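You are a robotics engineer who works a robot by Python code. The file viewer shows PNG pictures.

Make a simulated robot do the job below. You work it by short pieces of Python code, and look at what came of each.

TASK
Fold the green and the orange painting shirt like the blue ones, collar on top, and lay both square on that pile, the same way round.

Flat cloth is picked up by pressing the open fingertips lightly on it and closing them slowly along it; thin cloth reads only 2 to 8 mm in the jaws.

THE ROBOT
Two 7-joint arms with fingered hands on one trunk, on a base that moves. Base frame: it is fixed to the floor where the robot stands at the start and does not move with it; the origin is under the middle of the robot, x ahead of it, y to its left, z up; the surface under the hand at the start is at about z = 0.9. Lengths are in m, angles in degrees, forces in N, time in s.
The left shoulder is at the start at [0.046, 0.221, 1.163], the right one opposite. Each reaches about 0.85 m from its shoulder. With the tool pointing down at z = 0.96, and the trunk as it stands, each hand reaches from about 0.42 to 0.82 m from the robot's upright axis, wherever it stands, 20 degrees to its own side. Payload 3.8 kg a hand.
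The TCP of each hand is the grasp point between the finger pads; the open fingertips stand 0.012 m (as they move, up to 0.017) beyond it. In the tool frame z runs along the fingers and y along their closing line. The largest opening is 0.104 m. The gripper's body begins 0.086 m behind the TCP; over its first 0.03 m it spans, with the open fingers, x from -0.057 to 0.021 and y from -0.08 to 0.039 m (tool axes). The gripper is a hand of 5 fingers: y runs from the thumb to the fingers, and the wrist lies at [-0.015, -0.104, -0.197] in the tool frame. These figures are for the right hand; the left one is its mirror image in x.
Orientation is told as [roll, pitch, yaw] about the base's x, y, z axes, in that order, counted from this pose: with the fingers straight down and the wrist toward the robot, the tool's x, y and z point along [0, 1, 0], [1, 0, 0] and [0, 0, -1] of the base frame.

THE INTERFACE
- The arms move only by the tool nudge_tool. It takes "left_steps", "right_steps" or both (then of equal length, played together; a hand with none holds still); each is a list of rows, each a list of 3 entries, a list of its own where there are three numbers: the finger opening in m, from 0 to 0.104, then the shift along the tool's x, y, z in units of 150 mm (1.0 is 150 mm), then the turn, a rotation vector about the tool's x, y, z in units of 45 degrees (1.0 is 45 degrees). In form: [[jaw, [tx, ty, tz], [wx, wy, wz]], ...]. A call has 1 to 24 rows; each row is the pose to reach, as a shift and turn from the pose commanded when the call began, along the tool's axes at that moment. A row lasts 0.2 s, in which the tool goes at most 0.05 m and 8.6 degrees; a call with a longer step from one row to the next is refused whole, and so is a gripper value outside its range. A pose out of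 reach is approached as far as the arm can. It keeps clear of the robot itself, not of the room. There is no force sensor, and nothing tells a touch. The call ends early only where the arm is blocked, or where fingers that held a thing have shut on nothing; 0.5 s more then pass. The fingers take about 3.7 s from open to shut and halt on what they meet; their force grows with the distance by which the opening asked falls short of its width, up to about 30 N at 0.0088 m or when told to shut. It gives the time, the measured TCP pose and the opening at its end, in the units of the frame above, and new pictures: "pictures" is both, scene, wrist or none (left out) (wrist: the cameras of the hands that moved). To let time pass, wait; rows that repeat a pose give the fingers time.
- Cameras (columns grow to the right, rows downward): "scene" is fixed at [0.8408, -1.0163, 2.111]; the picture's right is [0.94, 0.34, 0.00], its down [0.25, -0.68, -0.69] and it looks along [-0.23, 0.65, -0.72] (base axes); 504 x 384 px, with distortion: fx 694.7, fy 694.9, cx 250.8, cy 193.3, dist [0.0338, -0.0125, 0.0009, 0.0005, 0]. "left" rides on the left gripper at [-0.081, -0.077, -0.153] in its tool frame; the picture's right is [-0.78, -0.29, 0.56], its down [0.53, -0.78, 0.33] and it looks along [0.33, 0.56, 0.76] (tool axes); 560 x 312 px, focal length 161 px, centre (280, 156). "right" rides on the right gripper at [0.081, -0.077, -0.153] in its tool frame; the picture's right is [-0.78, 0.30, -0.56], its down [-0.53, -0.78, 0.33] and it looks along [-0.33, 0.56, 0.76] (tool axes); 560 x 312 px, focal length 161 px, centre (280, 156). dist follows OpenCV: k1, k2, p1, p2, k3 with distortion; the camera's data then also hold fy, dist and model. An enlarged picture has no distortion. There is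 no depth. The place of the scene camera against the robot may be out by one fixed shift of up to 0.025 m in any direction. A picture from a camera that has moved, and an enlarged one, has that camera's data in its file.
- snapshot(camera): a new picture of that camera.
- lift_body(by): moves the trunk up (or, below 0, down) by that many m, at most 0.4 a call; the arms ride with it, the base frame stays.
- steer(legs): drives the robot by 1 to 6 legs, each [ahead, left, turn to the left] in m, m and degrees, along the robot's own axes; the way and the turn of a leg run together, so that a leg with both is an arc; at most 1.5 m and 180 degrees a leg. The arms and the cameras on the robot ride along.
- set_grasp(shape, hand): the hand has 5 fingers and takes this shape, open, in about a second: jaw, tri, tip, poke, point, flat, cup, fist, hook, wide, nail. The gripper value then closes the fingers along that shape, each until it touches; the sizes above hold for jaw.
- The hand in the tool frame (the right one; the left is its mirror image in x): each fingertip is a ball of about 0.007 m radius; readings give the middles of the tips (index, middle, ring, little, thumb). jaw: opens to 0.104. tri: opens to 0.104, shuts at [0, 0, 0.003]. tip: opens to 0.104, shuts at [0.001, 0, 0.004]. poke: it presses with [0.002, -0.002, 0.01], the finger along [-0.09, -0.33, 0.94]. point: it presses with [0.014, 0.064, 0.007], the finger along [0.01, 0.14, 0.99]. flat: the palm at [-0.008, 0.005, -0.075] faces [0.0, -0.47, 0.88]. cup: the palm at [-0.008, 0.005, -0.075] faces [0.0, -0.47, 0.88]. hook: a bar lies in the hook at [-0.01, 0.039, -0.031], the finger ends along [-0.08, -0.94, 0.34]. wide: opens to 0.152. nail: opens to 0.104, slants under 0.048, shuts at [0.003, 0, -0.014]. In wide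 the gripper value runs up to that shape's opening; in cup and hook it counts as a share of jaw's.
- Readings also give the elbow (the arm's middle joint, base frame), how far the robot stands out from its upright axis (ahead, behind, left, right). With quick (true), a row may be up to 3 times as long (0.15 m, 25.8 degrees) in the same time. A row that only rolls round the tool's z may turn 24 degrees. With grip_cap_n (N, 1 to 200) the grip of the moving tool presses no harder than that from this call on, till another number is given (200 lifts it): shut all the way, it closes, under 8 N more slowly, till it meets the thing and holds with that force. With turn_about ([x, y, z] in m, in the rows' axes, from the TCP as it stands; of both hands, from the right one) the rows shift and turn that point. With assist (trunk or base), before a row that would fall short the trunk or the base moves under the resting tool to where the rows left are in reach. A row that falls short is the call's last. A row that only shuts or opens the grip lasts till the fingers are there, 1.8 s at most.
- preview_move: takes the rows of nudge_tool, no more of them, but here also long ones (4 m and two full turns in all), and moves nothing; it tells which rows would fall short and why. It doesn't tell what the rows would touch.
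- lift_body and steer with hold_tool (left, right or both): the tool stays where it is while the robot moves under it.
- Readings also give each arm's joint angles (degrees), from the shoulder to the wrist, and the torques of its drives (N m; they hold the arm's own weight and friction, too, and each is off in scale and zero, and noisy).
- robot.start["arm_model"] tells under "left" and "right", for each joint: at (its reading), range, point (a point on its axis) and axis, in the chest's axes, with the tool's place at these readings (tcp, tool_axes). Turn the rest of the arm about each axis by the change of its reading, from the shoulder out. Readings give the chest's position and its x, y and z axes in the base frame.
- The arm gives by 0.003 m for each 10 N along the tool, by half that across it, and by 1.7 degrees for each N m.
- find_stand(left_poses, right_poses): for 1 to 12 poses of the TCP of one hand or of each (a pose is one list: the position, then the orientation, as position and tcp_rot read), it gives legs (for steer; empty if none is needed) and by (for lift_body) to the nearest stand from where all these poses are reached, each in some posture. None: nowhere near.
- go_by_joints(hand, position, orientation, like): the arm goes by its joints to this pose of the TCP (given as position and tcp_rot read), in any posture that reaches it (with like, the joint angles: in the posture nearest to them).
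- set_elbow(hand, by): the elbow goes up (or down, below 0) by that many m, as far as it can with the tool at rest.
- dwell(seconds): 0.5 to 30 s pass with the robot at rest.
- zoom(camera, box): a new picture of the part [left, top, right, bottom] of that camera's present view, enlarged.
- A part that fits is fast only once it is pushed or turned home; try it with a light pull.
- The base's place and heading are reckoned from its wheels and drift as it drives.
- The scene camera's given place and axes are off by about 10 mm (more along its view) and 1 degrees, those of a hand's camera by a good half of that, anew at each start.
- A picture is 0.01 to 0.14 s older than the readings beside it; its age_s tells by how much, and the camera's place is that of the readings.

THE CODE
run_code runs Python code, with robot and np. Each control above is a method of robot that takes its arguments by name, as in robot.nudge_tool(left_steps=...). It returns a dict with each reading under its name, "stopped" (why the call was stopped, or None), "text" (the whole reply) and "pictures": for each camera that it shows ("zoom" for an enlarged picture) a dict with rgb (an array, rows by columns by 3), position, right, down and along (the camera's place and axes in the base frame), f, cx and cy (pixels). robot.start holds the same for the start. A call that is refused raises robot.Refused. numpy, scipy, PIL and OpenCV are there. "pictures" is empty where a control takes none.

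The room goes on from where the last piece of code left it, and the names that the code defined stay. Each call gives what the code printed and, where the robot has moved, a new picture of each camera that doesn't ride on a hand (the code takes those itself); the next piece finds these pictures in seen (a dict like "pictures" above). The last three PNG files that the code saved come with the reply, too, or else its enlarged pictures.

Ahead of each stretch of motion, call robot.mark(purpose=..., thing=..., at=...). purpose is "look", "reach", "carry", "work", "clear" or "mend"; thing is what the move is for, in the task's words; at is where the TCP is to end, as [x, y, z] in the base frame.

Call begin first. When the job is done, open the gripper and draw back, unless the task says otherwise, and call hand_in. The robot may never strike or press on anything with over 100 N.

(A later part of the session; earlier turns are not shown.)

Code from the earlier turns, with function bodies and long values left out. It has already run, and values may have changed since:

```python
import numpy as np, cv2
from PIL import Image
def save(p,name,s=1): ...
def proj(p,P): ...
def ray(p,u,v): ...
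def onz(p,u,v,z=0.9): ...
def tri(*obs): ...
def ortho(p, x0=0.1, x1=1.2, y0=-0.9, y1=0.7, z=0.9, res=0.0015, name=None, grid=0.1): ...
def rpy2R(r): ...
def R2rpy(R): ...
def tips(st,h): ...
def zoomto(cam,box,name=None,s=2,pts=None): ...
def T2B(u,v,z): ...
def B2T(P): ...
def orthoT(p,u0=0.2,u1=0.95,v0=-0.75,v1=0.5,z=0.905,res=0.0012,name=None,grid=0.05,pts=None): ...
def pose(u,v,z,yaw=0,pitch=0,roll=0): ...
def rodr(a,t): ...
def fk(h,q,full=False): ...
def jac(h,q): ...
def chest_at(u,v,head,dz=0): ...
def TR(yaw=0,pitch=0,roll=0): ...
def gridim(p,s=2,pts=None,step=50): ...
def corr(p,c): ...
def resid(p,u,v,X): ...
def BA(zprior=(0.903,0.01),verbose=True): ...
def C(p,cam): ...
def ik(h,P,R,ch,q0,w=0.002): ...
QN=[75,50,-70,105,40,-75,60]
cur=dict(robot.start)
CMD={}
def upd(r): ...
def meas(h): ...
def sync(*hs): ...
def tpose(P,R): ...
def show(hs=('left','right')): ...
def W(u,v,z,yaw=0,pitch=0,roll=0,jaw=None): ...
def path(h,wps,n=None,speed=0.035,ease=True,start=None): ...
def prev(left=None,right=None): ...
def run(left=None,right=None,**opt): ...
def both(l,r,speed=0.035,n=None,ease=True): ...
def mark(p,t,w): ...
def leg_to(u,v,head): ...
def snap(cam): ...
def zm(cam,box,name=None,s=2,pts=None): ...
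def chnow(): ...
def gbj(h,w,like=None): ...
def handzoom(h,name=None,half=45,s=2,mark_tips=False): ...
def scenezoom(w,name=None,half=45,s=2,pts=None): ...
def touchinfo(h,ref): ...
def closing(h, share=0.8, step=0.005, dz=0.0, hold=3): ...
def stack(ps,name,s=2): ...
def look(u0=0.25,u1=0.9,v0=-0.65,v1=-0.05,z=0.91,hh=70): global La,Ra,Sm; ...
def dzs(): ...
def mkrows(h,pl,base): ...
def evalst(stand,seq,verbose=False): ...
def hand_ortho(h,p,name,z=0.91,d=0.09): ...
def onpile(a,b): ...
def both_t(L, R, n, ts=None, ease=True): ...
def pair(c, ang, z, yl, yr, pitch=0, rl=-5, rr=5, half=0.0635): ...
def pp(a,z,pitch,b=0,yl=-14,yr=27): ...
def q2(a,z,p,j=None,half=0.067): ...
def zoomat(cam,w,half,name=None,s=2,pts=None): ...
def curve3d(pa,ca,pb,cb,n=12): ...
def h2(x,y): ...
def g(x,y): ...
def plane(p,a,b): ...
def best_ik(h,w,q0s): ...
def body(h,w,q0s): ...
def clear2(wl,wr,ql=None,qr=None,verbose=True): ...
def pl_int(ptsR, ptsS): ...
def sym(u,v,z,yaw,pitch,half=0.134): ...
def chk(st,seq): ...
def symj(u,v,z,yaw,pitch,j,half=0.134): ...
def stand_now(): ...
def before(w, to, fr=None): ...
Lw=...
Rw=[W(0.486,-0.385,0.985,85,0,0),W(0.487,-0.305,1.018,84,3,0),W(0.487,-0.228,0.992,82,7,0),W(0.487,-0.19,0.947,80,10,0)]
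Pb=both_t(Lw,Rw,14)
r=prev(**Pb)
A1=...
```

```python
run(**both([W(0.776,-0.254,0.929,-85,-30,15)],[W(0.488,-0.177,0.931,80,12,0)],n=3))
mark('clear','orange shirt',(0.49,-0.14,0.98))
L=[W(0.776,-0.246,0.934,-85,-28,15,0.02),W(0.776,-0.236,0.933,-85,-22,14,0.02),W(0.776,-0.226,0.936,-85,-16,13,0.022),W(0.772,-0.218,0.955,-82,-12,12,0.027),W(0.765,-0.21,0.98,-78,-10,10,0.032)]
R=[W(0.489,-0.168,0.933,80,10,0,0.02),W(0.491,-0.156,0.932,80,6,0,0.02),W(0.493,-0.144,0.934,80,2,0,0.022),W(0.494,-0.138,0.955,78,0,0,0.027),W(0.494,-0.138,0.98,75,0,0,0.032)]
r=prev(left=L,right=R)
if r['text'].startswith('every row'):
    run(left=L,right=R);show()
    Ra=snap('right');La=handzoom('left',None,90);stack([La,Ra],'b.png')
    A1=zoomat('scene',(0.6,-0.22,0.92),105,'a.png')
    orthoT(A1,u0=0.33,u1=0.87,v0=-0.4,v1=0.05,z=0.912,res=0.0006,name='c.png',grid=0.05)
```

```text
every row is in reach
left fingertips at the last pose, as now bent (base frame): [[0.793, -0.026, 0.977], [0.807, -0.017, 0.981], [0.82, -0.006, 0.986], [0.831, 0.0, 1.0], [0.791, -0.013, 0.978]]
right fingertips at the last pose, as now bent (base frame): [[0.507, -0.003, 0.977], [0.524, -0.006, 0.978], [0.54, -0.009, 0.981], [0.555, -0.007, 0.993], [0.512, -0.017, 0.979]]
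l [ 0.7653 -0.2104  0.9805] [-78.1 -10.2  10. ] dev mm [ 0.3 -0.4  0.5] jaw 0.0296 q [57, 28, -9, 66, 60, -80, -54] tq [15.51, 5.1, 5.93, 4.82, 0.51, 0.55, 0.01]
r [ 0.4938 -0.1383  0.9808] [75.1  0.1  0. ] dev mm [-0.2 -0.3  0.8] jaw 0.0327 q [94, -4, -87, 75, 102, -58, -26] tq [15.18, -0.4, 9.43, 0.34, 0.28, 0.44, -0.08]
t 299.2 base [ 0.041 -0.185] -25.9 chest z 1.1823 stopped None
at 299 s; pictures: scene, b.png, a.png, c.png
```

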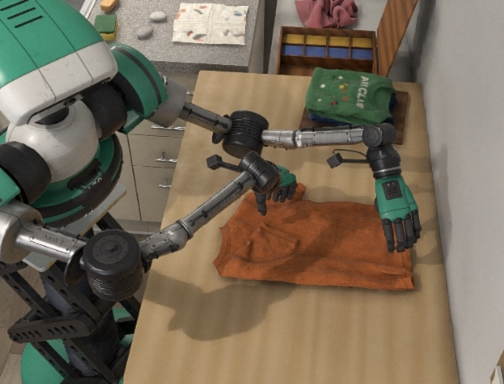

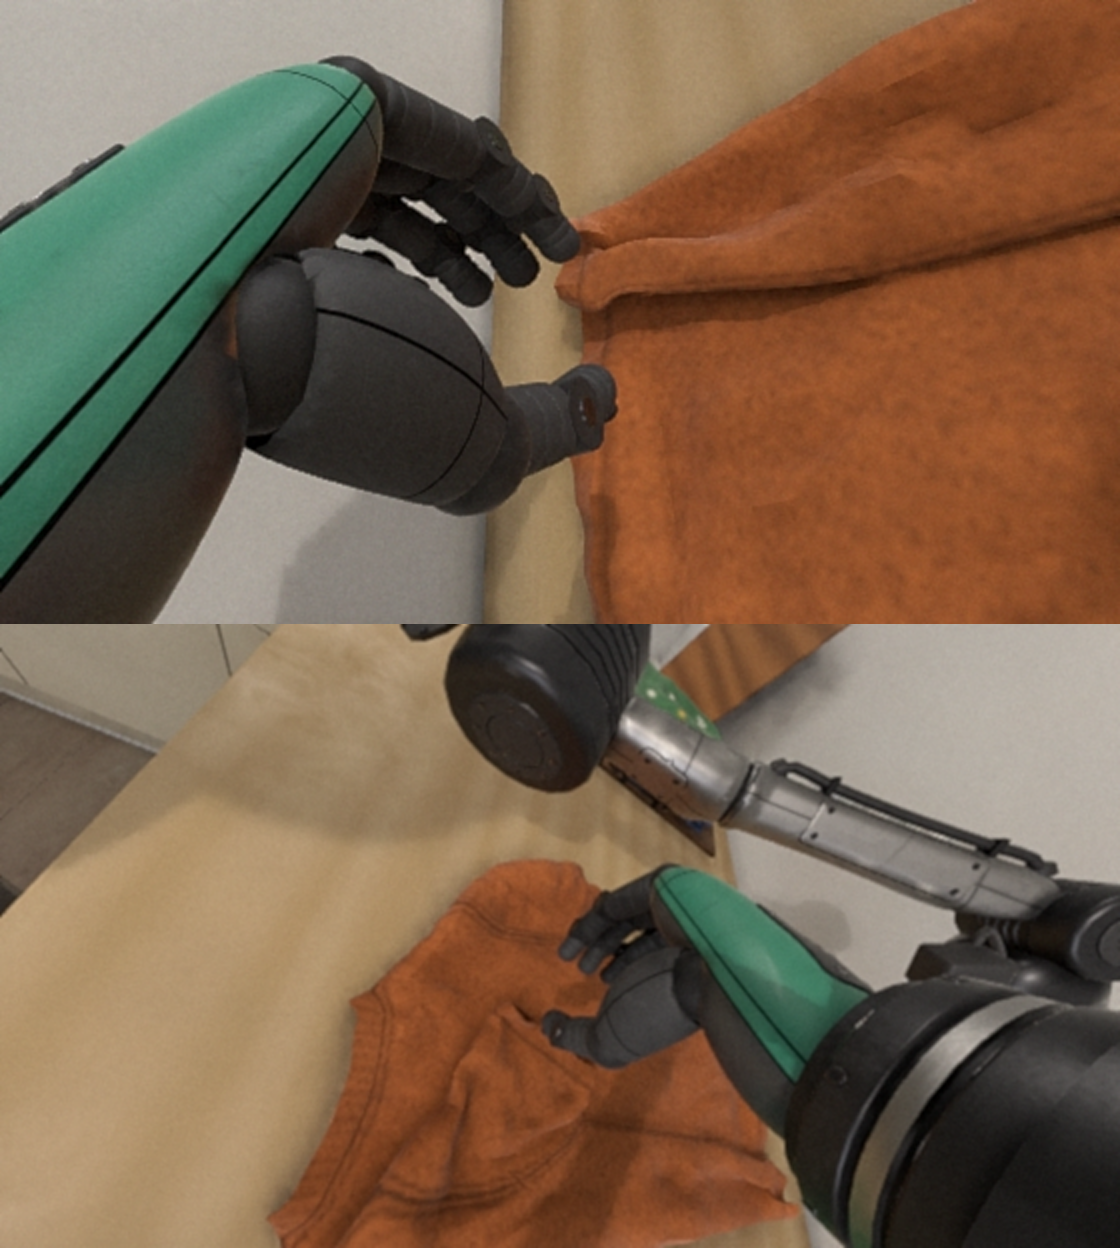

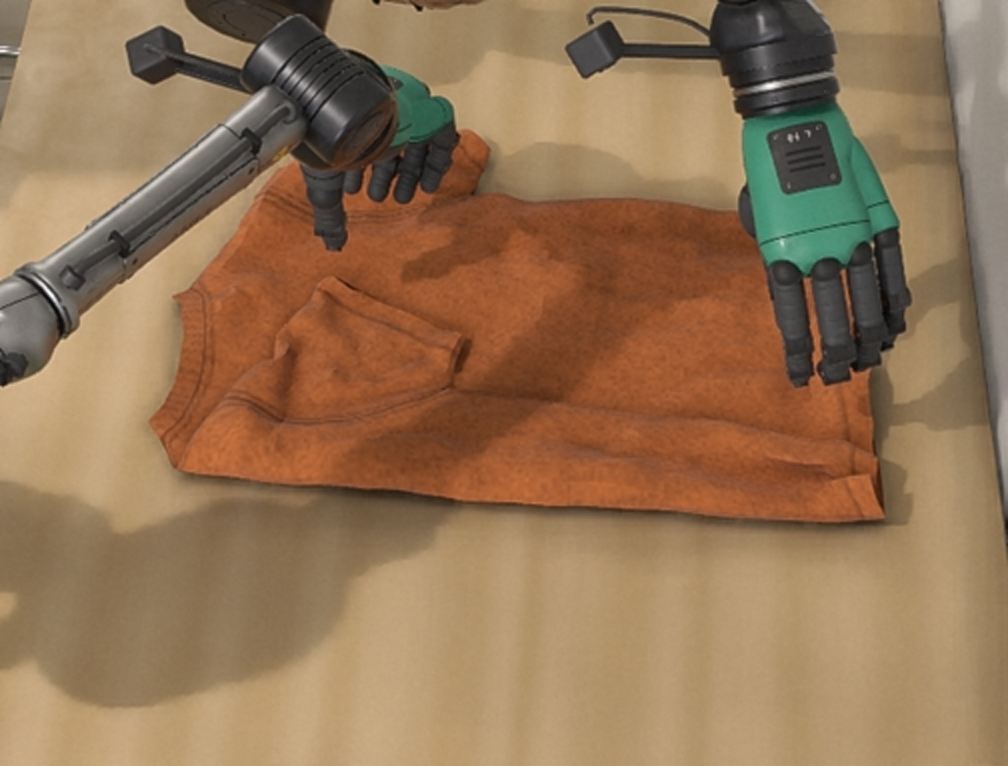

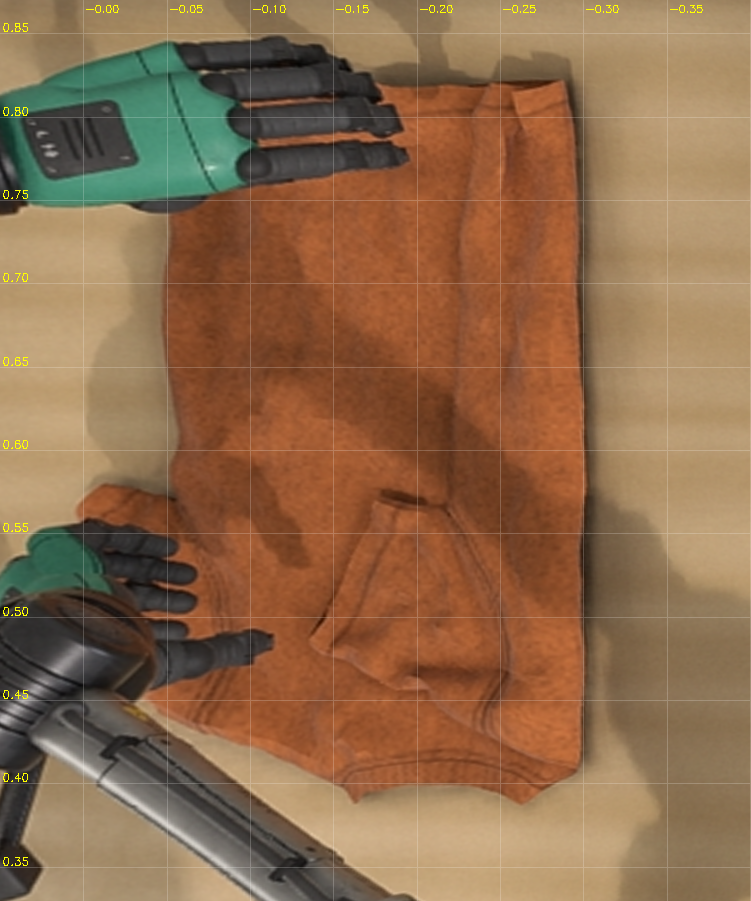

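```python
Li=(0.52,0.015,0.985,-80,0,0);Ri=(0.60,-0.20,0.99,62,-12,-4)
for st in [(0.041,-0.185,-26,0.015),(0.04,-0.19,0,0.015),(0.04,-0.2,27,0.015)]:
    print(st,evalst(st,{'left':[Li],'right':[Ri]},True))
    ch=chest_at(*st);clear2(Li,Ri,ql=QN,qr=QN)
print(evalst((0.04,-0.2,27,0.015),{'left':[(0.5,0.005,0.913,-95,0,0),(0.49,-0.12,1.01,-85,3,0),(0.49,-0.25,0.935,-80,10,0)],'right':[(0.775,-0.058,0.912,68,2,-4),(0.775,-0.17,0.93,85,-30,-15)]},True))
ch=chest_at(*stand_now(),0.015)
Pb=both_t([W(0.70,-0.08,0.995,-78,-6,6),W(*Li,0.036)],[W(0.52,-0.19,0.99,70,-4,0),W(*Ri,0.04)],14)
for i in range(1,14,3): print(i,round(clear2(Pb['left'][i],Pb['right'][i],verbose=False),3))
r=prev(**Pb)
Rz=zoomat('right',(0.51,0.0,0.915),28,'a.png')
```

```text
l (0.52, 0.015, 0.985, -80, 0, 0) err 0.000 0.0 mar 23 j4 [90, 112, -84, 120, 121, -64, -53] elb [0.23, 0.28, 1.19]
  r (0.6, -0.2, 0.99, 62, -12, -4) err 0.000 0.0 mar 22 j2 [84, -1, -74, 65, 91, -53, -31] elb [0.26, -0.5, 1.12]
(0.041, -0.185, -26, 0.015) [('left', np.float64(0.0), 24), ('right', np.float64(0.0), 22)]
(0.52, 0.015, 0.985, -80, 0, 0) (0.6, -0.2, 0.99, 62, -12, -4) clear 0.150 L e0.000 m23 j4 [0.23 0.28 1.19] R e0.000 m22 j2 [ 0.26 -0.5   1.12] [84, -1, -74, 65, 91, -53, -31]
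  l (0.52, 0.015, 0.985, -80, 0, 0) err 0.000 0.0 mar 40 j6 [72, 63, -58, 101, 107, -75, -47] elb [0.23, 0.28, 1.12]
  r (0.6, -0.2, 0.99, 62, -12, -4) err 0.000 0.0 mar 47 j4 [72, 37, -61, 97, 76, -56, -11] elb [0.32, -0.56, 1.09]
(0.04, -0.19, 0, 0.015) [('left', np.float64(0.0), 40), ('right', np.float64(0.0), 47)]
(0.52, 0.015, 0.985, -80, 0, 0) (0.6, -0.2, 0.99, 62, -12, -4) clear 0.150 L e0.000 m40 j6 [0.23 0.28 1.12] R e0.000 m47 j4 [ 0.32 -0.56  1.09] [72, 37, -61, 97, 76, -56, -11]
  l (0.52, 0.015, 0.985, -80, 0, 0) err 0.000 0.0 mar 33 j6 [86, 18, -71, 68, 106, -81, -60] elb [0.2, 0.2, 1.13]
  r (0.6, -0.2, 0.99, 62, -12, -4) err 0.000 0.0 mar 22 j4 [58, 83, -52, 121, 80, -43, 3] elb [0.36, -0.61, 1.16]
(0.04, -0.2, 27, 0.015) [('left', np.float64(0.0), 34), ('right', np.float64(0.0), 23)]
(0.52, 0.015, 0.985, -80, 0, 0) (0.6, -0.2, 0.99, 62, -12, -4) clear 0.150 L e0.000 m33 j6 [0.2  0.2  1.13] R e0.000 m22 j4 [ 0.36 -0.61  1.16] [58, 83, -52, 121, 80, -43, 3]
  l (0.5, 0.005, 0.913, -95, 0, 0) err 0.000 0.0 mar 31 j6 [81, 16, -74, 65, 107, -84, -77] elb [0.21, 0.19, 1.1]
  l (0.49, -0.12, 1.01, -85, 3, 0) err 0.000 0.0 mar 31 j2 [91, 9, -77, 78, 105, -76, -45] elb [0.23, 0.16, 1.15]
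  l (0.49, -0.25, 0.935, -80, 10, 0) err 0.000 0.0 mar 10 j2 [88, -13, -85, 67, 93, -69, -30] elb [0.27, 0.06, 1.14]
  r (0.775, -0.058, 0.912, 68, 2, -4) err 0.000 0.0 mar 35 j4 [80, 22, -56, 37, 75, -61, -36] elb [0.46, -0.33, 1.11]
  r (0.775, -0.17, 0.93, 85, -30, -15) err 0.000 0.0 mar 56 j6 [46, 39, -15, 64, 98, -58, -77] elb [0.41, -0.46, 1.02]
[('left', np.float64(0.0), 10), ('right', np.float64(0.0), 35)]
1 0.067
4 0.113
7 0.113
10 0.122
13 0.15
every row is in reach
left fingertips at the last pose, as now bent (base frame): [[0.505, 0.118, 0.981], [0.521, 0.125, 0.981], [0.537, 0.131, 0.985], [0.551, 0.137, 0.997], [0.491, 0.164, 0.982]]
right fingertips at the last pose, as now bent (base frame): [[0.631, -0.023, 0.991], [0.647, -0.028, 0.992], [0.662, -0.032, 0.997], [0.677, -0.036, 1.011], [0.625, -0.07, 0.983]]
at 299 s; pictures: scene, a.png
```

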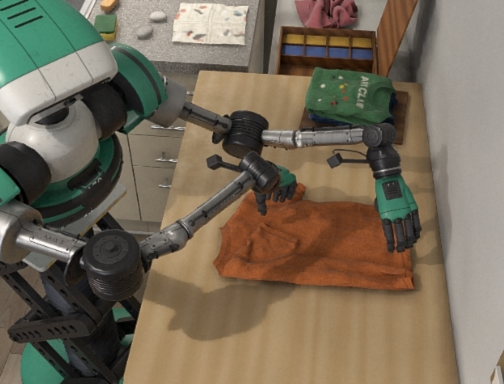

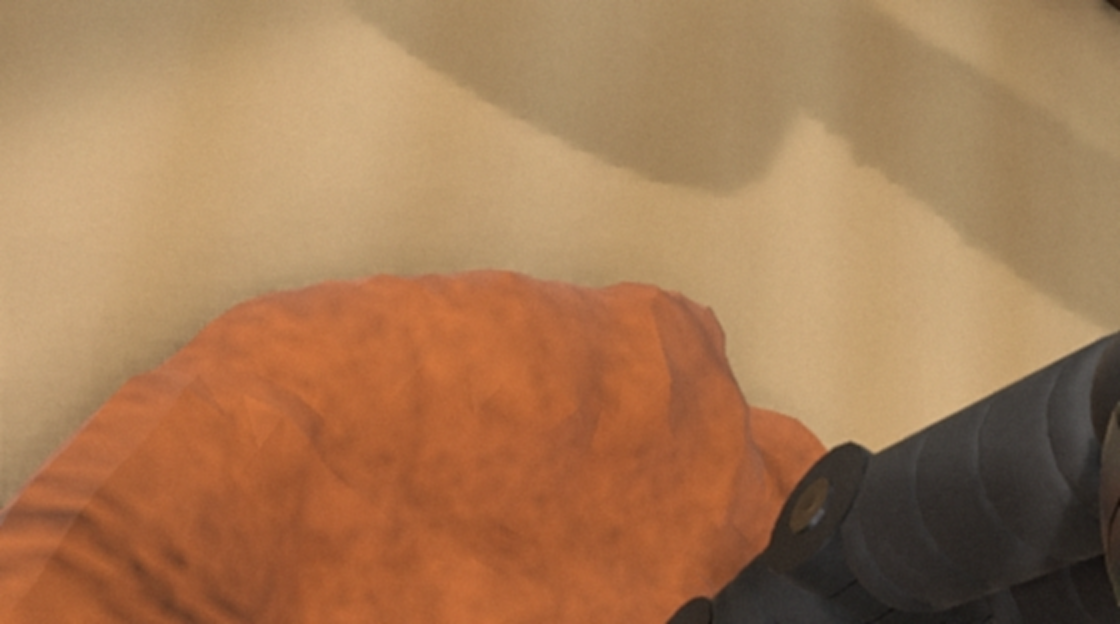

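```python
mark('reach','orange shirt',(0.5,0.005,0.915))
print(B2T(cur['left_elbow']).round(3))
run(**Pb);show();print(B2T(cur['left_elbow']).round(3),B2T(cur['right_elbow']).round(3))
if cur['left_elbow'][2]>0.99:
    r=upd(robot.steer(legs=[leg_to(0.04,-0.205,27)],hold_tool='both'));sync();show();print(B2T(cur['left_elbow']).round(3),B2T(cur['right_elbow']).round(3))
```

```text
[0.428 0.021 1.037]
l [0.5207 0.0147 0.9853] [-79.8  -0.2   0. ] dev mm [ 0.7 -0.3  0.3] jaw 0.0342 q [-8, 50, 42, 119, 91, -100, -42] tq [4.08, 11.71, 7.6, 1.99, 0.4, 0.36, 0.07]
r [ 0.5999 -0.2004  0.9906] [ 62.2 -11.8  -3.8] dev mm [-0.1 -0.4  0.6] jaw 0.0407 q [90, -1, -83, 62, 102, -49, -34] tq [17.22, 0.02, 7.81, 1.49, 0.22, 0.79, -0.01]
t 302.5 base [ 0.041 -0.185] -25.9 chest z 1.1825 stopped None
[0.256 0.217 1.005] [ 0.254 -0.5    1.148]
l [0.5194 0.0168 0.9843] [-79.5  -0.1  -0.1] dev mm [0. 0. 0.] jaw 0.0342 q [71, 8, -43, 65, 80, -97, -60] tq [15.26, 0.2, 7.47, 3.54, 0.47, 0.25, 0.04]
r [ 0.6002 -0.1976  0.9906] [ 62.5 -12.1  -3.9] dev mm [0. 0. 0.] jaw 0.0407 q [90, 83, -86, 120, 82, -40, 4] tq [9.29, 1.02, 8.68, 0.15, -0.21, 0.94, -0.03]
t 310.5 base [ 0.031 -0.206] 27.3 chest z 1.1821 stopped None
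[0.206 0.154 1.073] [ 0.364 -0.607  1.173]
at 311 s; pictures: scene
```

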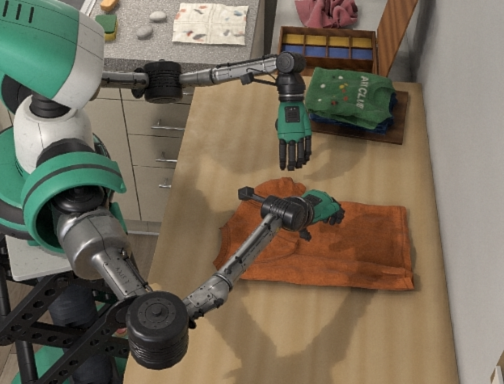

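```python
Pb=both([W(0.512,0.015,0.972,-84,0,0,0.04)],[W(0.768,-0.062,0.962,67,0,-5,0.04)],n=8)
r=prev(**Pb)
if r['text'].startswith('every row'):
    run(**Pb);show()
    La=handzoom('left',None,65);Ra=handzoom('right',None,65);stack([La,Ra],'b.png')
    a=hand_ortho('left',La,None,z=0.912);b=hand_ortho('right',Ra,None,z=0.91);Image.fromarray(np.hstack([a,b])).save('c.png')
    A1=zoomat('scene',(0.6,-0.15,0.92),105);orthoT(A1,u0=0.33,u1=0.87,v0=-0.35,v1=0.08,z=0.912,res=0.0006,name='a.png',grid=0.05)
```

```text
every row is in reach
left fingertips at the last pose, as now bent (base frame): [[0.495, 0.115, 0.968], [0.511, 0.121, 0.968], [0.528, 0.126, 0.972], [0.542, 0.13, 0.984], [0.483, 0.165, 0.969]]
right fingertips at the last pose, as now bent (base frame): [[0.758, 0.156, 0.958], [0.775, 0.153, 0.959], [0.79, 0.151, 0.965], [0.805, 0.15, 0.978], [0.757, 0.1, 0.959]]
l [0.5121 0.016  0.9719] [-84.2   0.2  -0. ] dev mm [ 0.1  1.  -0.1] jaw 0.0384 q [72, 10, -49, 65, 86, -95, -64] tq [15.29, -0.15, 7.84, 3.34, 0.47, 0.3, 0.08]
r [ 0.7679 -0.0613  0.9619] [67.2  0.2 -4.9] dev mm [-0.1  0.7 -0.1] jaw 0.0407 q [92, 29, -83, 45, 96, -55, -29] tq [19.7, 1.04, 6.76, 0.92, 0.11, 0.65, -0.03]
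t 312.6 base [ 0.031 -0.206] 27.3 chest z 1.1819 stopped None
at 313 s; pictures: scene, b.png, c.png, a.png
```

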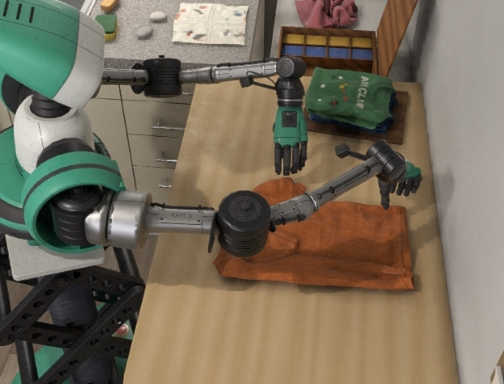

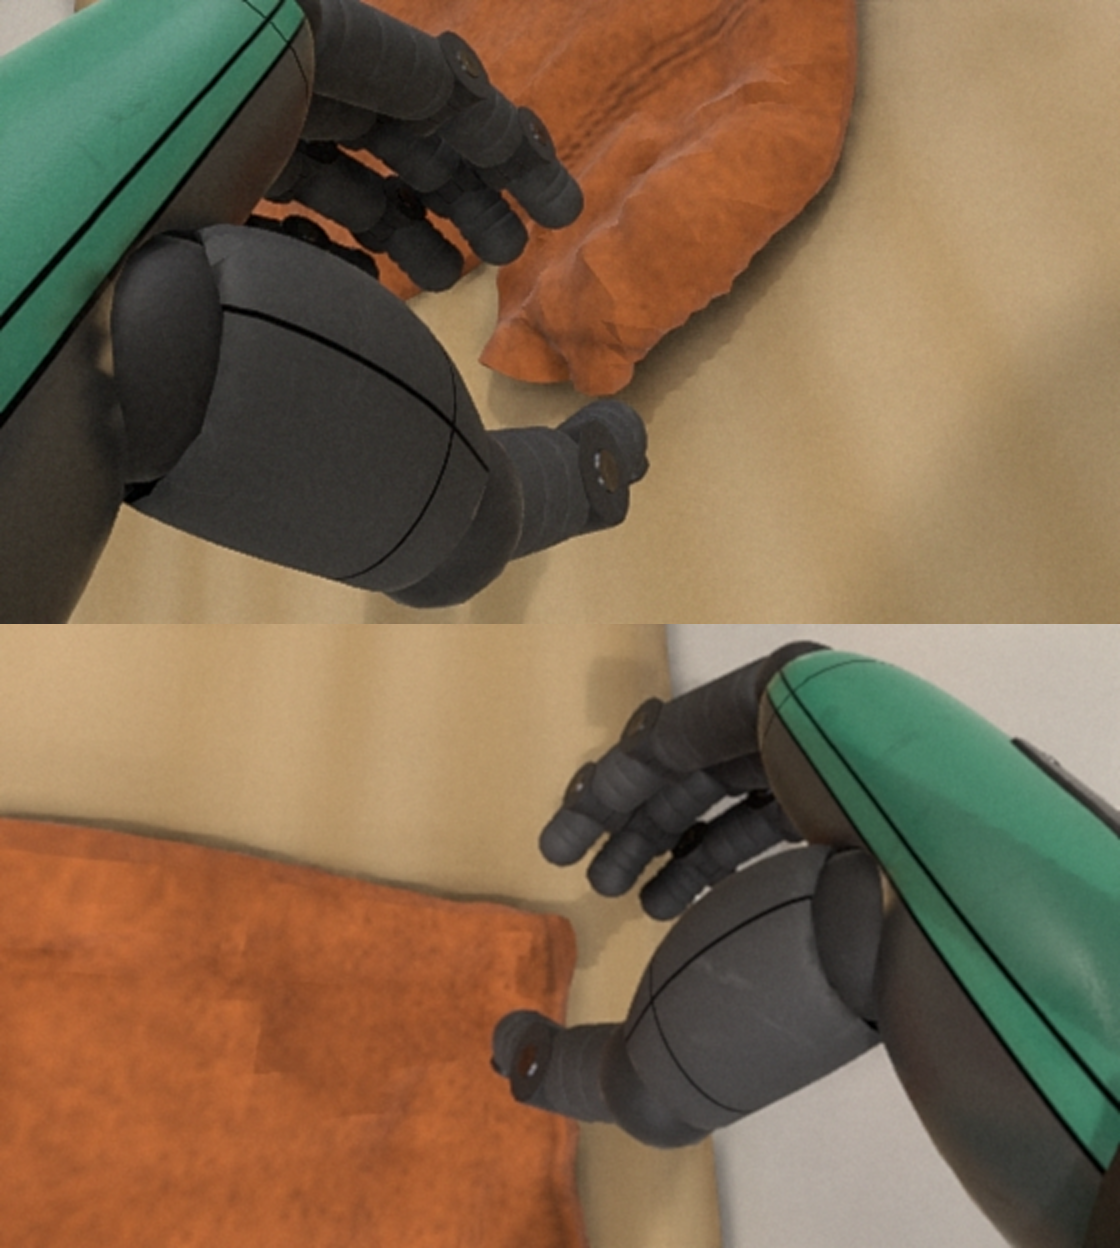

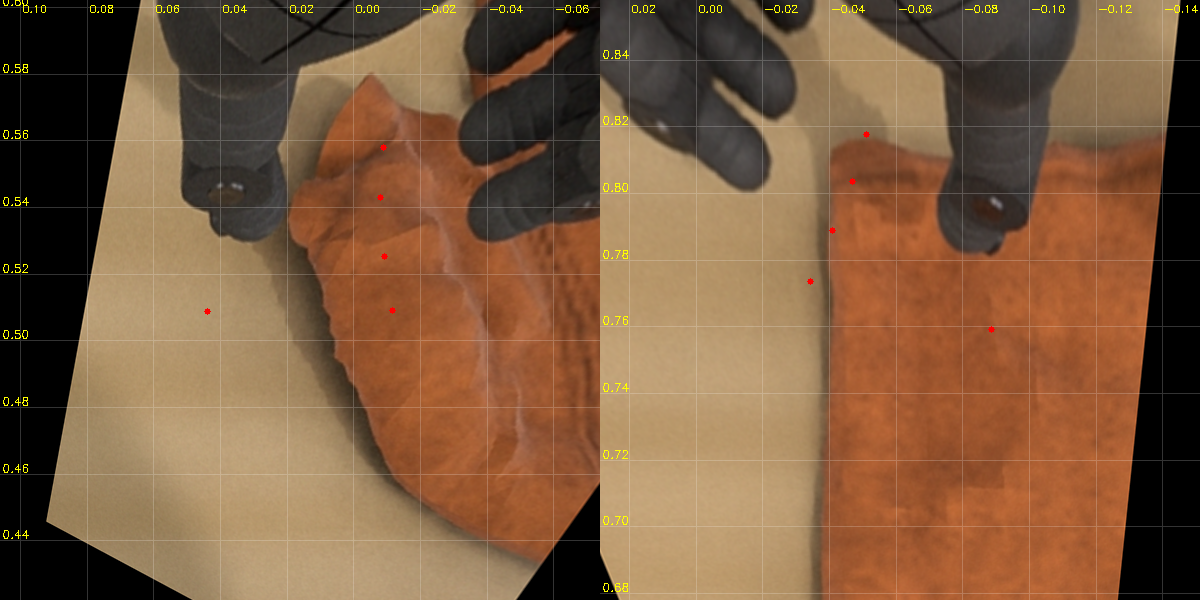

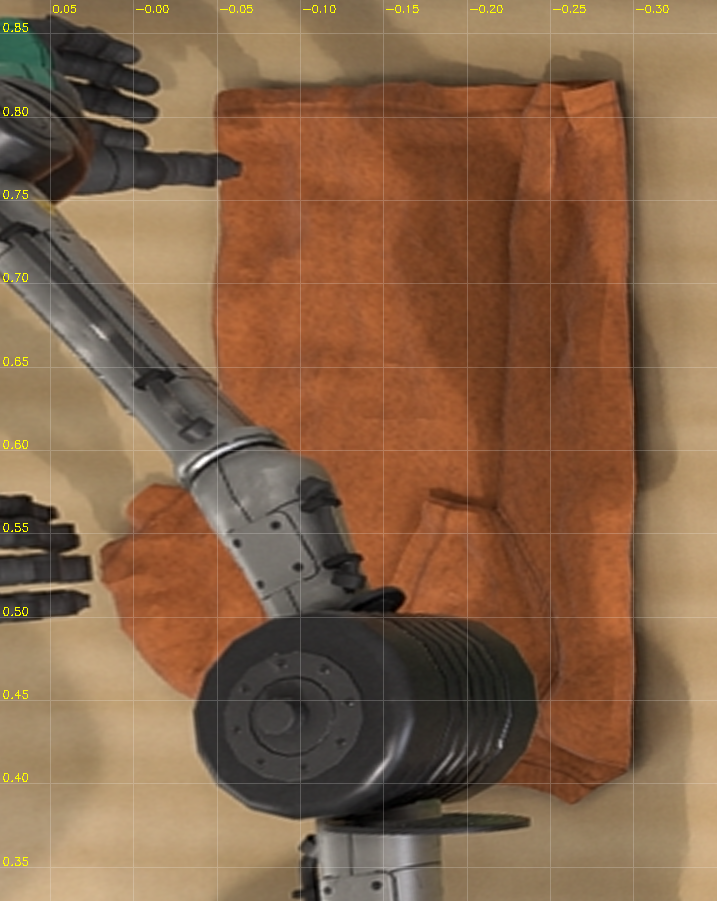

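```python
Pb=both([W(0.505,0.004,0.94,-78,-3,0),W(0.503,0.001,0.914,-76,-4,0)],[W(0.772,-0.051,0.935,70,1,-5),W(0.772,-0.05,0.9115,70,2,-4)],n=5)
r=prev(**Pb)
if r['text'].startswith('every row'):
    run(**Pb);show()
    La=handzoom('left',None,45);Ra=handzoom('right',None,45);stack([La,Ra],'b.png')
```

```text
every row is in reach
left fingertips at the last pose, as now bent (base frame): [[0.495, 0.098, 0.912], [0.51, 0.106, 0.912], [0.525, 0.114, 0.916], [0.539, 0.12, 0.928], [0.474, 0.149, 0.909]]
right fingertips at the last pose, as now bent (base frame): [[0.758, 0.168, 0.906], [0.775, 0.166, 0.908], [0.79, 0.165, 0.913], [0.805, 0.166, 0.926], [0.759, 0.113, 0.91]]
l [0.5026 0.0014 0.9173] [-76.2  -4.    0.2] dev mm [-0.4  0.4  3.3] jaw 0.0391 q [62, 14, -48, 73, 83, -86, -59] tq [11.99, 0.81, 5.73, 2.59, 0.06, 0.01, 0.04]
r [ 0.7714 -0.0492  0.9164] [70.   1.4 -4. ] dev mm [-0.6  0.8  4.9] jaw 0.0407 q [88, 19, -79, 28, 99, -56, -42] tq [14.33, 0.42, 2.45, 1.1, -0.34, -0.12, -0.08]
t 314.1 base [ 0.031 -0.206] 27.3 chest z 1.1821 stopped None
at 314 s; pictures: scene, b.png
```

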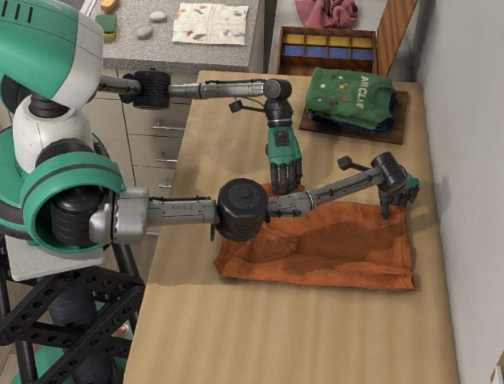

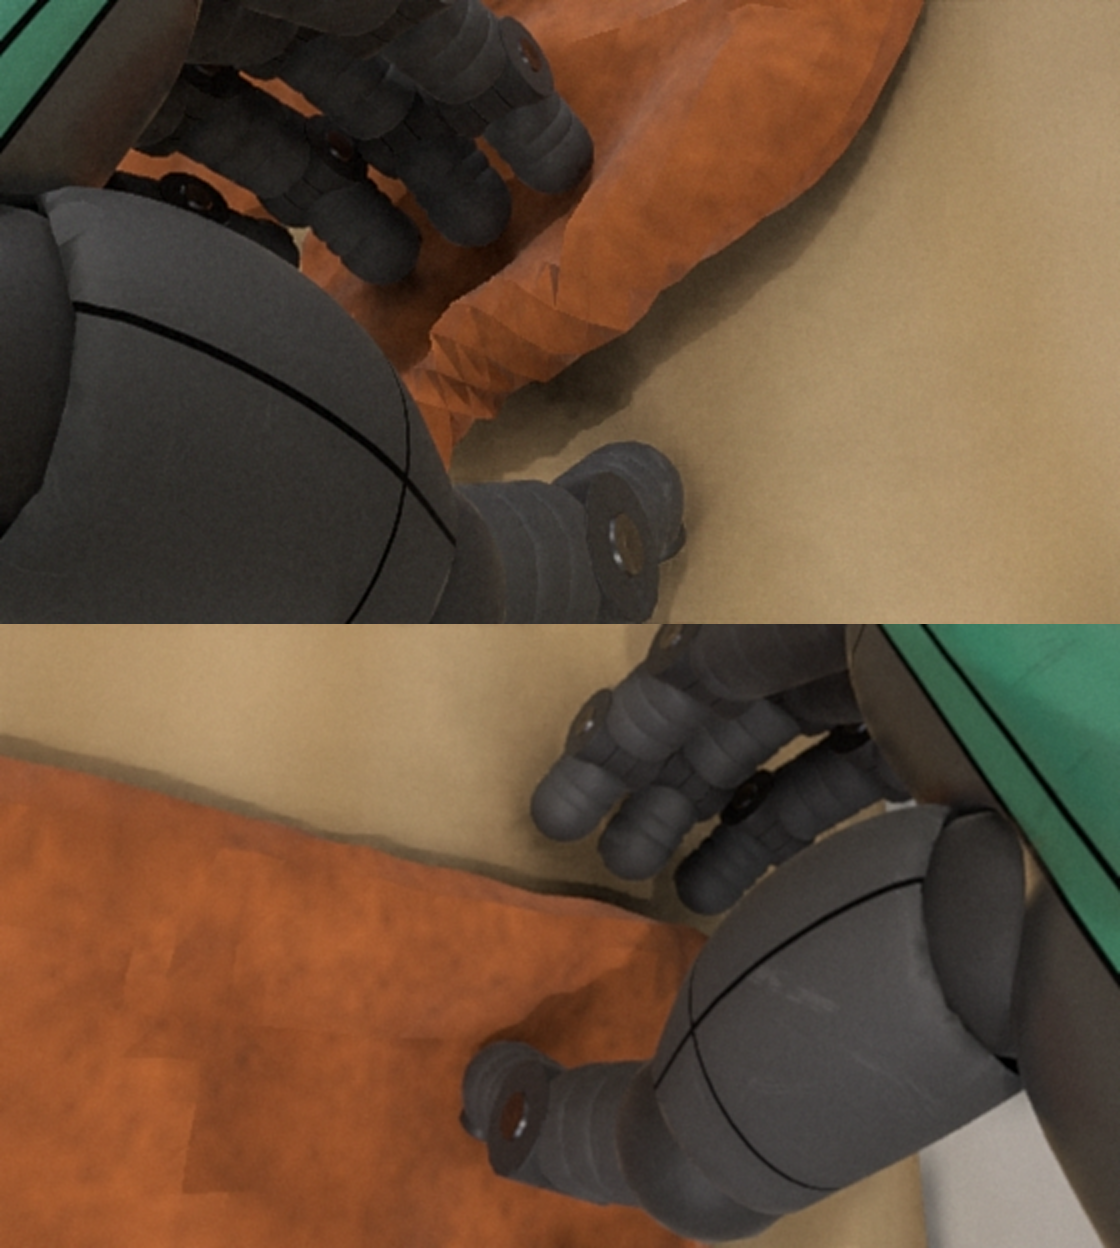

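```python
run(left=closing('left',0.8,step=0.004),right=closing('right',-1.1,step=0.004),grip_cap_n=12);show()
mark('work','orange shirt',(0.495,-0.22,0.945))
wl=tpose(*CMD['left']);wr=tpose(*CMD['right'])
run(**both([W(wl[0],wl[1]-0.003,0.945,-78,-2,0)],[W(wr[0],wr[1]-0.003,0.936,72,-4,-7)],n=3));show()
La=handzoom('left',None,50);Ra=handzoom('right',None,50);stack([La,Ra],'b.png')
```

```text
l [ 0.5059 -0.0122  0.9163] [-76.2  -4.2   0.1] dev mm [-0.6  0.8  2.3] jaw 0.0103 q [62, 13, -48, 73, 83, -85, -58] tq [13.13, 0.0, 6.8, 2.86, 0.25, 0.1, 0.03]
r [ 0.7649 -0.0673  0.916 ] [70.   1.5 -4.1] dev mm [-0.4  1.3  4.5] jaw 0.0065 q [87, 26, -80, 40, 97, -55, -37] tq [15.63, 1.21, 3.59, 0.57, -0.15, -0.34, -0.17]
t 317.2 base [ 0.031 -0.206] 27.3 chest z 1.182 stopped None
l [ 0.5062 -0.0153  0.9453] [-77.9  -2.   -0. ] dev mm [-0.3  0.6  0.3] jaw 0.0046 q [66, 11, -48, 73, 83, -89, -56] tq [14.91, -0.63, 7.95, 3.22, 0.56, 0.22, 0.09]
r [ 0.7651 -0.072   0.9363] [72.  -3.9 -7. ] dev mm [-0.1 -0.4  0.3] jaw 0.0049 q [87, 34, -82, 52, 99, -49, -36] tq [18.96, 1.03, 7.92, 1.55, 0.25, 0.72, 0.02]
t 318.4 base [ 0.031 -0.206] 27.3 chest z 1.1819 stopped None
at 318 s; pictures: scene, b.png
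```

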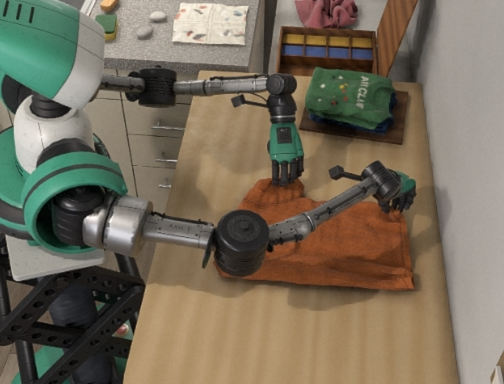

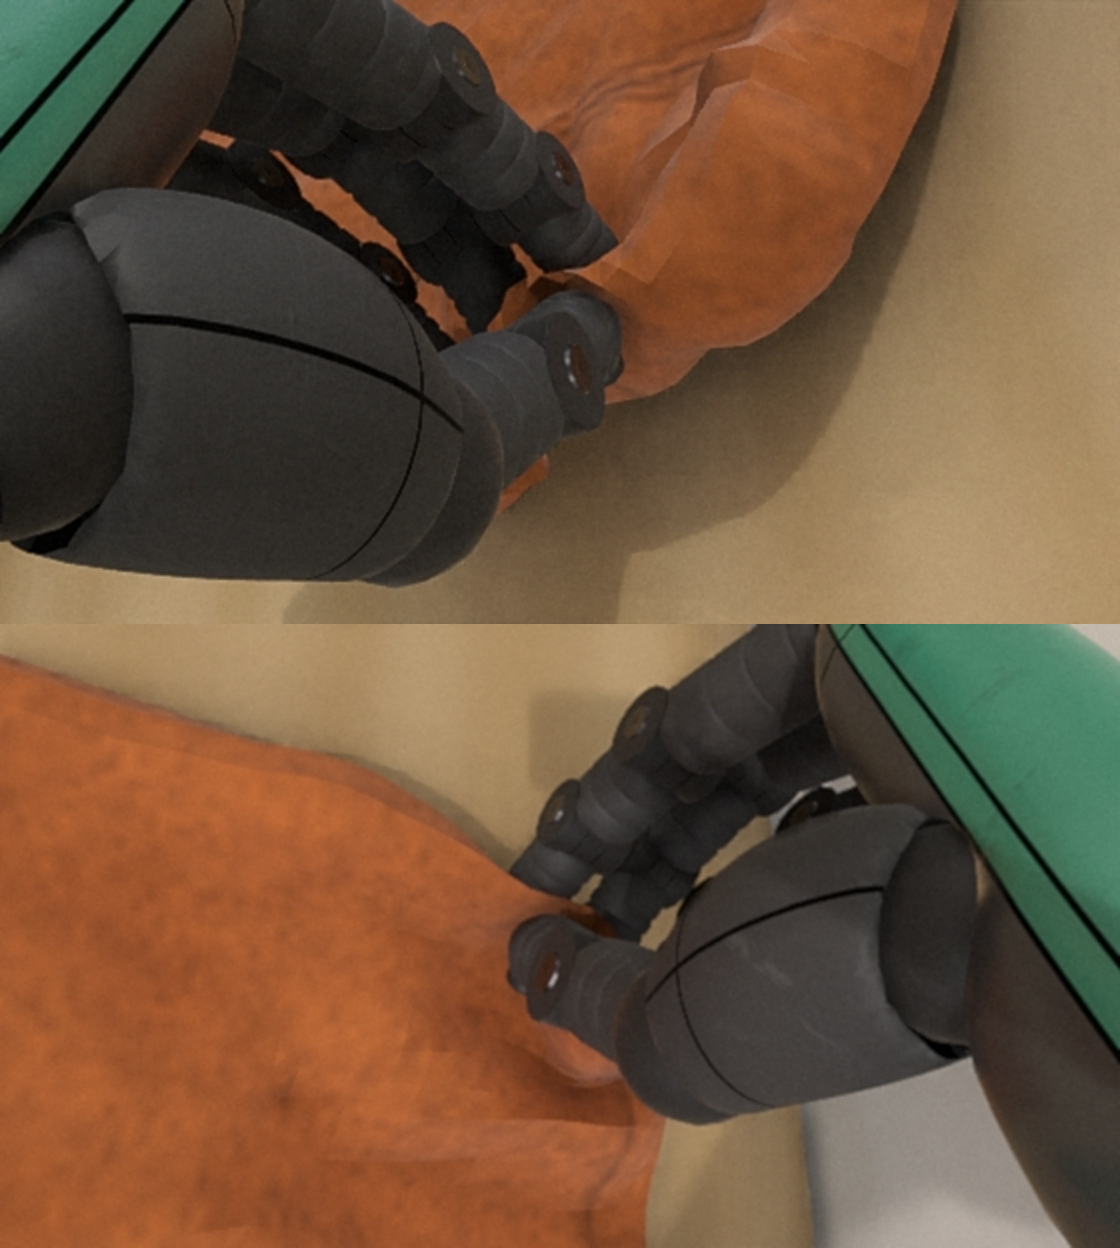

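```python
Lw=[W(0.505,-0.045,0.98,-79,0,0),W(0.503,-0.107,1.0,-80,3,0),W(0.501,-0.162,0.982,-80,7,0),W(0.50,-0.19,0.952,-80,10,0)]
Rw=[W(0.766,-0.084,0.947,74,-9,-9),W(0.767,-0.105,0.955,78,-16,-12),W(0.768,-0.128,0.95,82,-24,-14),W(0.768,-0.144,0.938,85,-30,-15)]
Pb=both_t(Lw,Rw,12)
ch=chest_at(*stand_now(),0.015);clear2(Lw[-1],Rw[-1])
r=prev(**Pb)
if r['text'].startswith('every row'):
    run(**Pb);show()
    La=snap('left');Ra=handzoom('right',None,110);stack([La,Ra],'b.png')
    A1=zoomat('scene',(0.6,-0.2,0.92),105,'a.png')
    a=orthoT(A1,u0=0.35,u1=0.87,v0=-0.35,v1=-0.02,z=0.912,res=0.0006,grid=0.05);b=orthoT(La,u0=0.35,u1=0.87,v0=-0.35,v1=-0.02,z=0.912,res=0.0006,grid=0.05);Image.fromarray(np.hstack([a,b])).save('c.png')
```

```text
[0.5, -0.19, 0.952, -80, 10, 0] [0.768, -0.144, 0.938, 85, -30, -15] clear 0.063 L e0.000 m17 j2 [0.25 0.09 1.14] R e0.000 m55 j5 [ 0.42 -0.47  1.04] [54, 44, -33, 63, 109, -49, -76]
every row is in reach
left fingertips at the last pose, as now bent (base frame): [[0.529, -0.072, 0.946], [0.544, -0.062, 0.948], [0.559, -0.054, 0.951], [0.573, -0.051, 0.963], [0.528, -0.058, 0.952]]
right fingertips at the last pose, as now bent (base frame): [[0.773, 0.058, 0.938], [0.79, 0.057, 0.942], [0.806, 0.053, 0.946], [0.818, 0.049, 0.961], [0.78, 0.045, 0.935]]
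l [ 0.5003 -0.1902  0.9521] [-80.1   9.9   0. ] dev mm [ 0.3 -0.2  0.1] jaw 0.0034 q [85, -6, -78, 68, 90, -76, -36] tq [13.18, -0.07, 9.94, 1.17, 0.13, 0.4, 0.02]
r [ 0.7681 -0.1442  0.9386] [ 84.9 -30.3 -15. ] dev mm [ 0.1 -0.2  0.6] jaw 0.0049 q [63, 52, -56, 64, 129, -41, -82] tq [16.07, 4.92, 8.09, 2.73, 0.55, 0.27, 0.01]
t 321.5 base [ 0.031 -0.206] 27.3 chest z 1.1821 stopped None
at 322 s; pictures: scene, b.png, a.png, c.png
```

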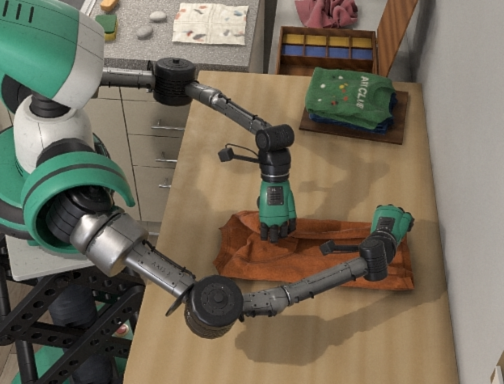

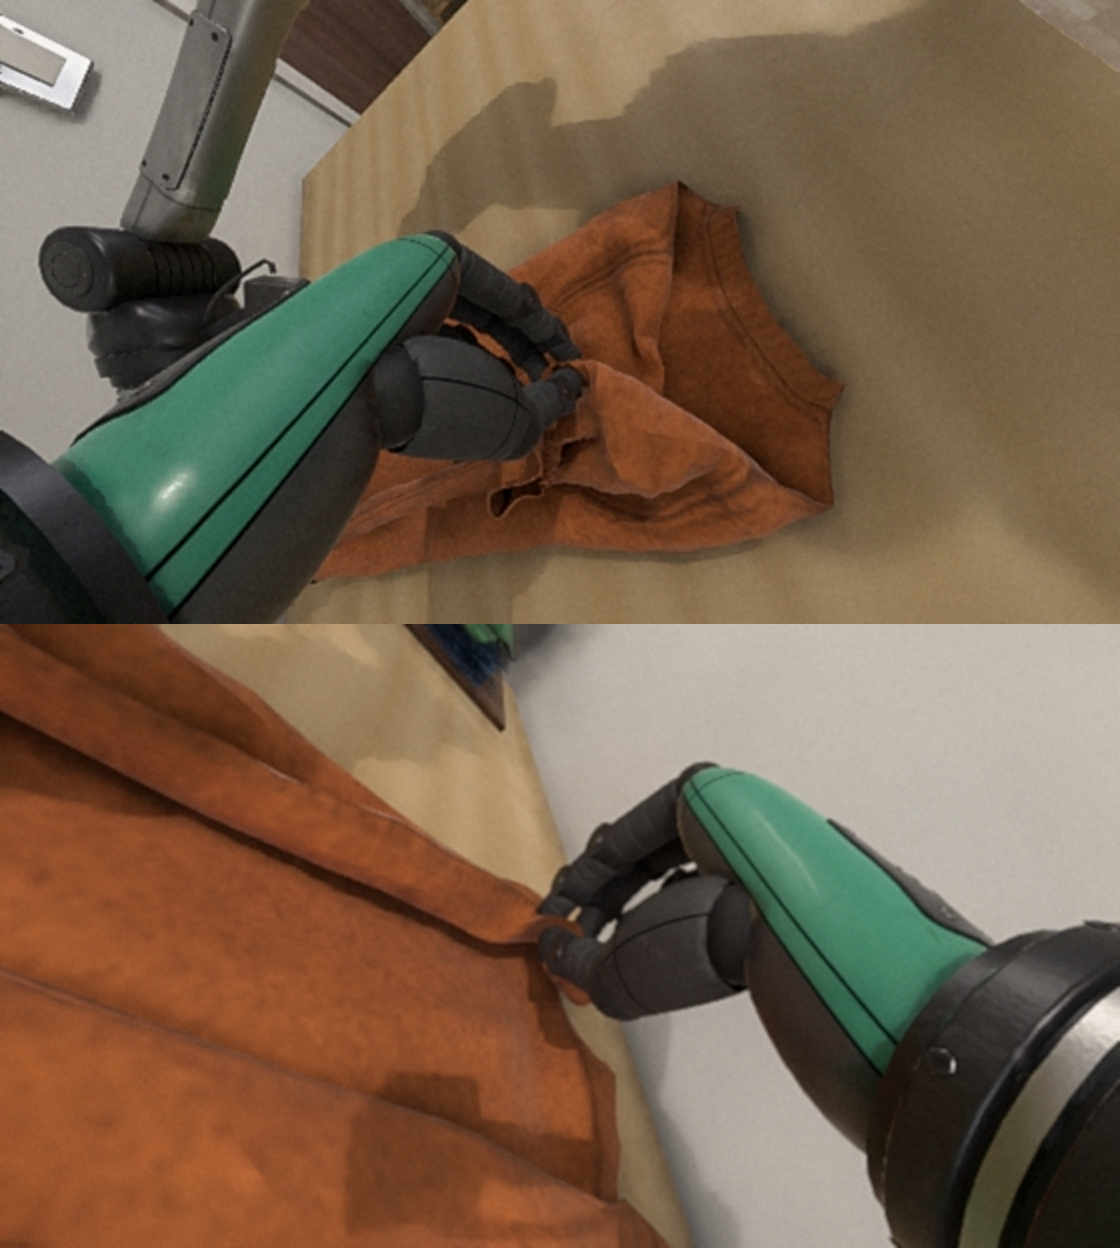

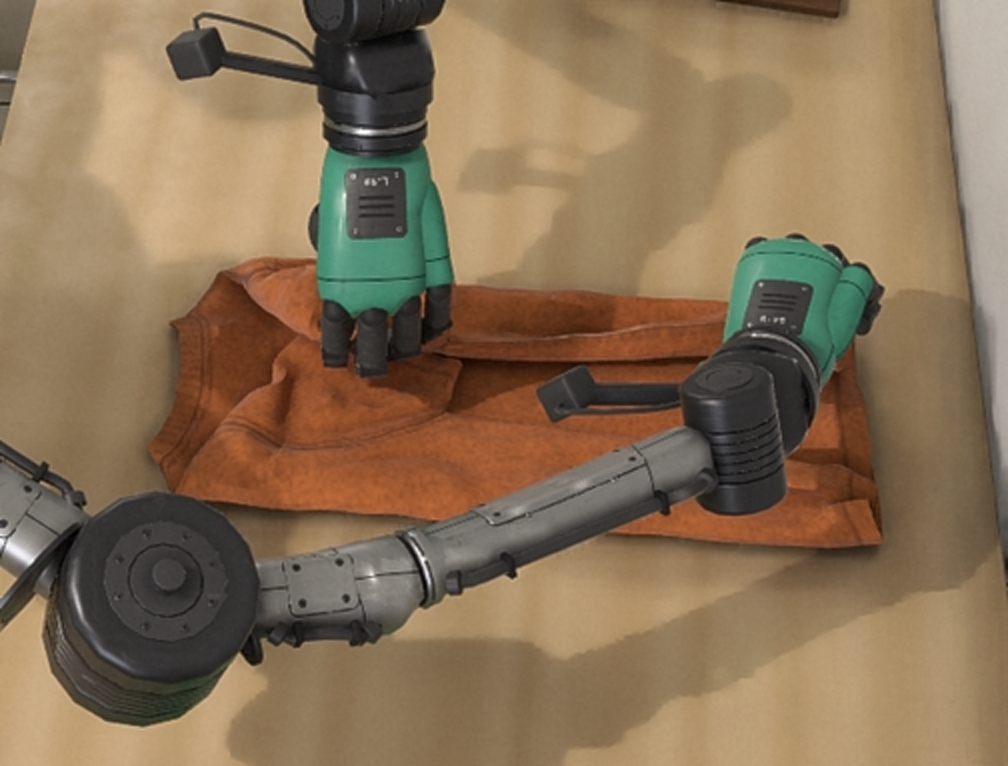

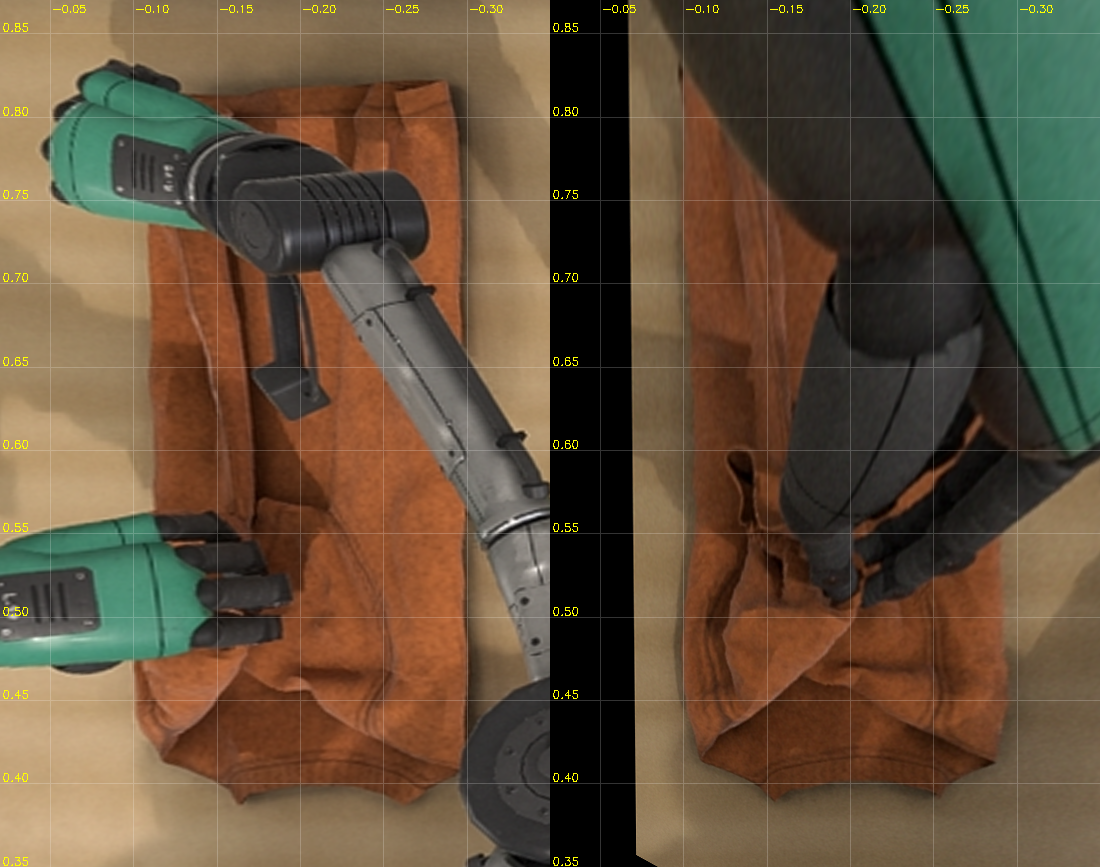

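```python
run(**both([W(0.499,-0.205,0.937,-80,12,0)],[W(0.768,-0.153,0.929,85,-30,-15)],n=3))
mark('clear','orange shirt',(0.5,-0.235,0.98))
R=[W(0.768,-0.161,0.934,85,-28,-15,0.02),W(0.768,-0.170,0.934,85,-22,-14,0.02),W(0.768,-0.178,0.938,85,-16,-13,0.022),W(0.765,-0.185,0.957,82,-12,-12,0.027),W(0.758,-0.195,0.98,76,-10,-10,0.032)]
L=[W(0.499,-0.214,0.939,-80,10,0,0.02),W(0.5,-0.225,0.939,-80,6,0,0.02),W(0.5,-0.235,0.941,-80,2,0,0.022),W(0.5,-0.237,0.96,-78,0,0,0.027),W(0.5,-0.23,0.985,-75,0,0,0.032)]
r=prev(left=L,right=R)
if r['text'].startswith('every row'):
    run(left=L,right=R);show()
    La=snap('left');Ra=snap('right');stack([La,Ra],'b.png')
    A1=zoomat('scene',(0.6,-0.2,0.92),105,'a.png')
    Lz=zoomat('left',(0.5,-0.17,0.925),60,'c.png')
```

```text
every row is in reach
left fingertips at the last pose, as now bent (base frame): [[0.54, -0.112, 0.981], [0.553, -0.1, 0.982], [0.567, -0.089, 0.985], [0.581, -0.084, 0.997], [0.537, -0.097, 0.984]]
right fingertips at the last pose, as now bent (base frame): [[0.777, 0.006, 0.977], [0.794, 0.004, 0.98], [0.809, 0.0, 0.985], [0.822, -0.001, 1.0], [0.782, -0.008, 0.978]]
l [ 0.4992 -0.2297  0.9851] [-75.1   0.    0.2] dev mm [-0.8  0.3  0.1] jaw 0.0304 q [93, -3, -85, 74, 103, -61, -30] tq [13.7, 0.56, 10.59, -0.81, 0.23, 0.45, 0.0]
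r [ 0.7575 -0.1954  0.9805] [ 75.9 -10.  -10. ] dev mm [-0.5 -0.4  0.5] jaw 0.0312 q [81, 59, -71, 73, 105, -51, -46] tq [14.66, 2.19, 9.27, 0.94, 0.49, 0.54, -0.04]
t 324.1 base [ 0.031 -0.206] 27.3 chest z 1.1813 stopped None
at 324 s; pictures: scene, b.png, a.png, c.png
```

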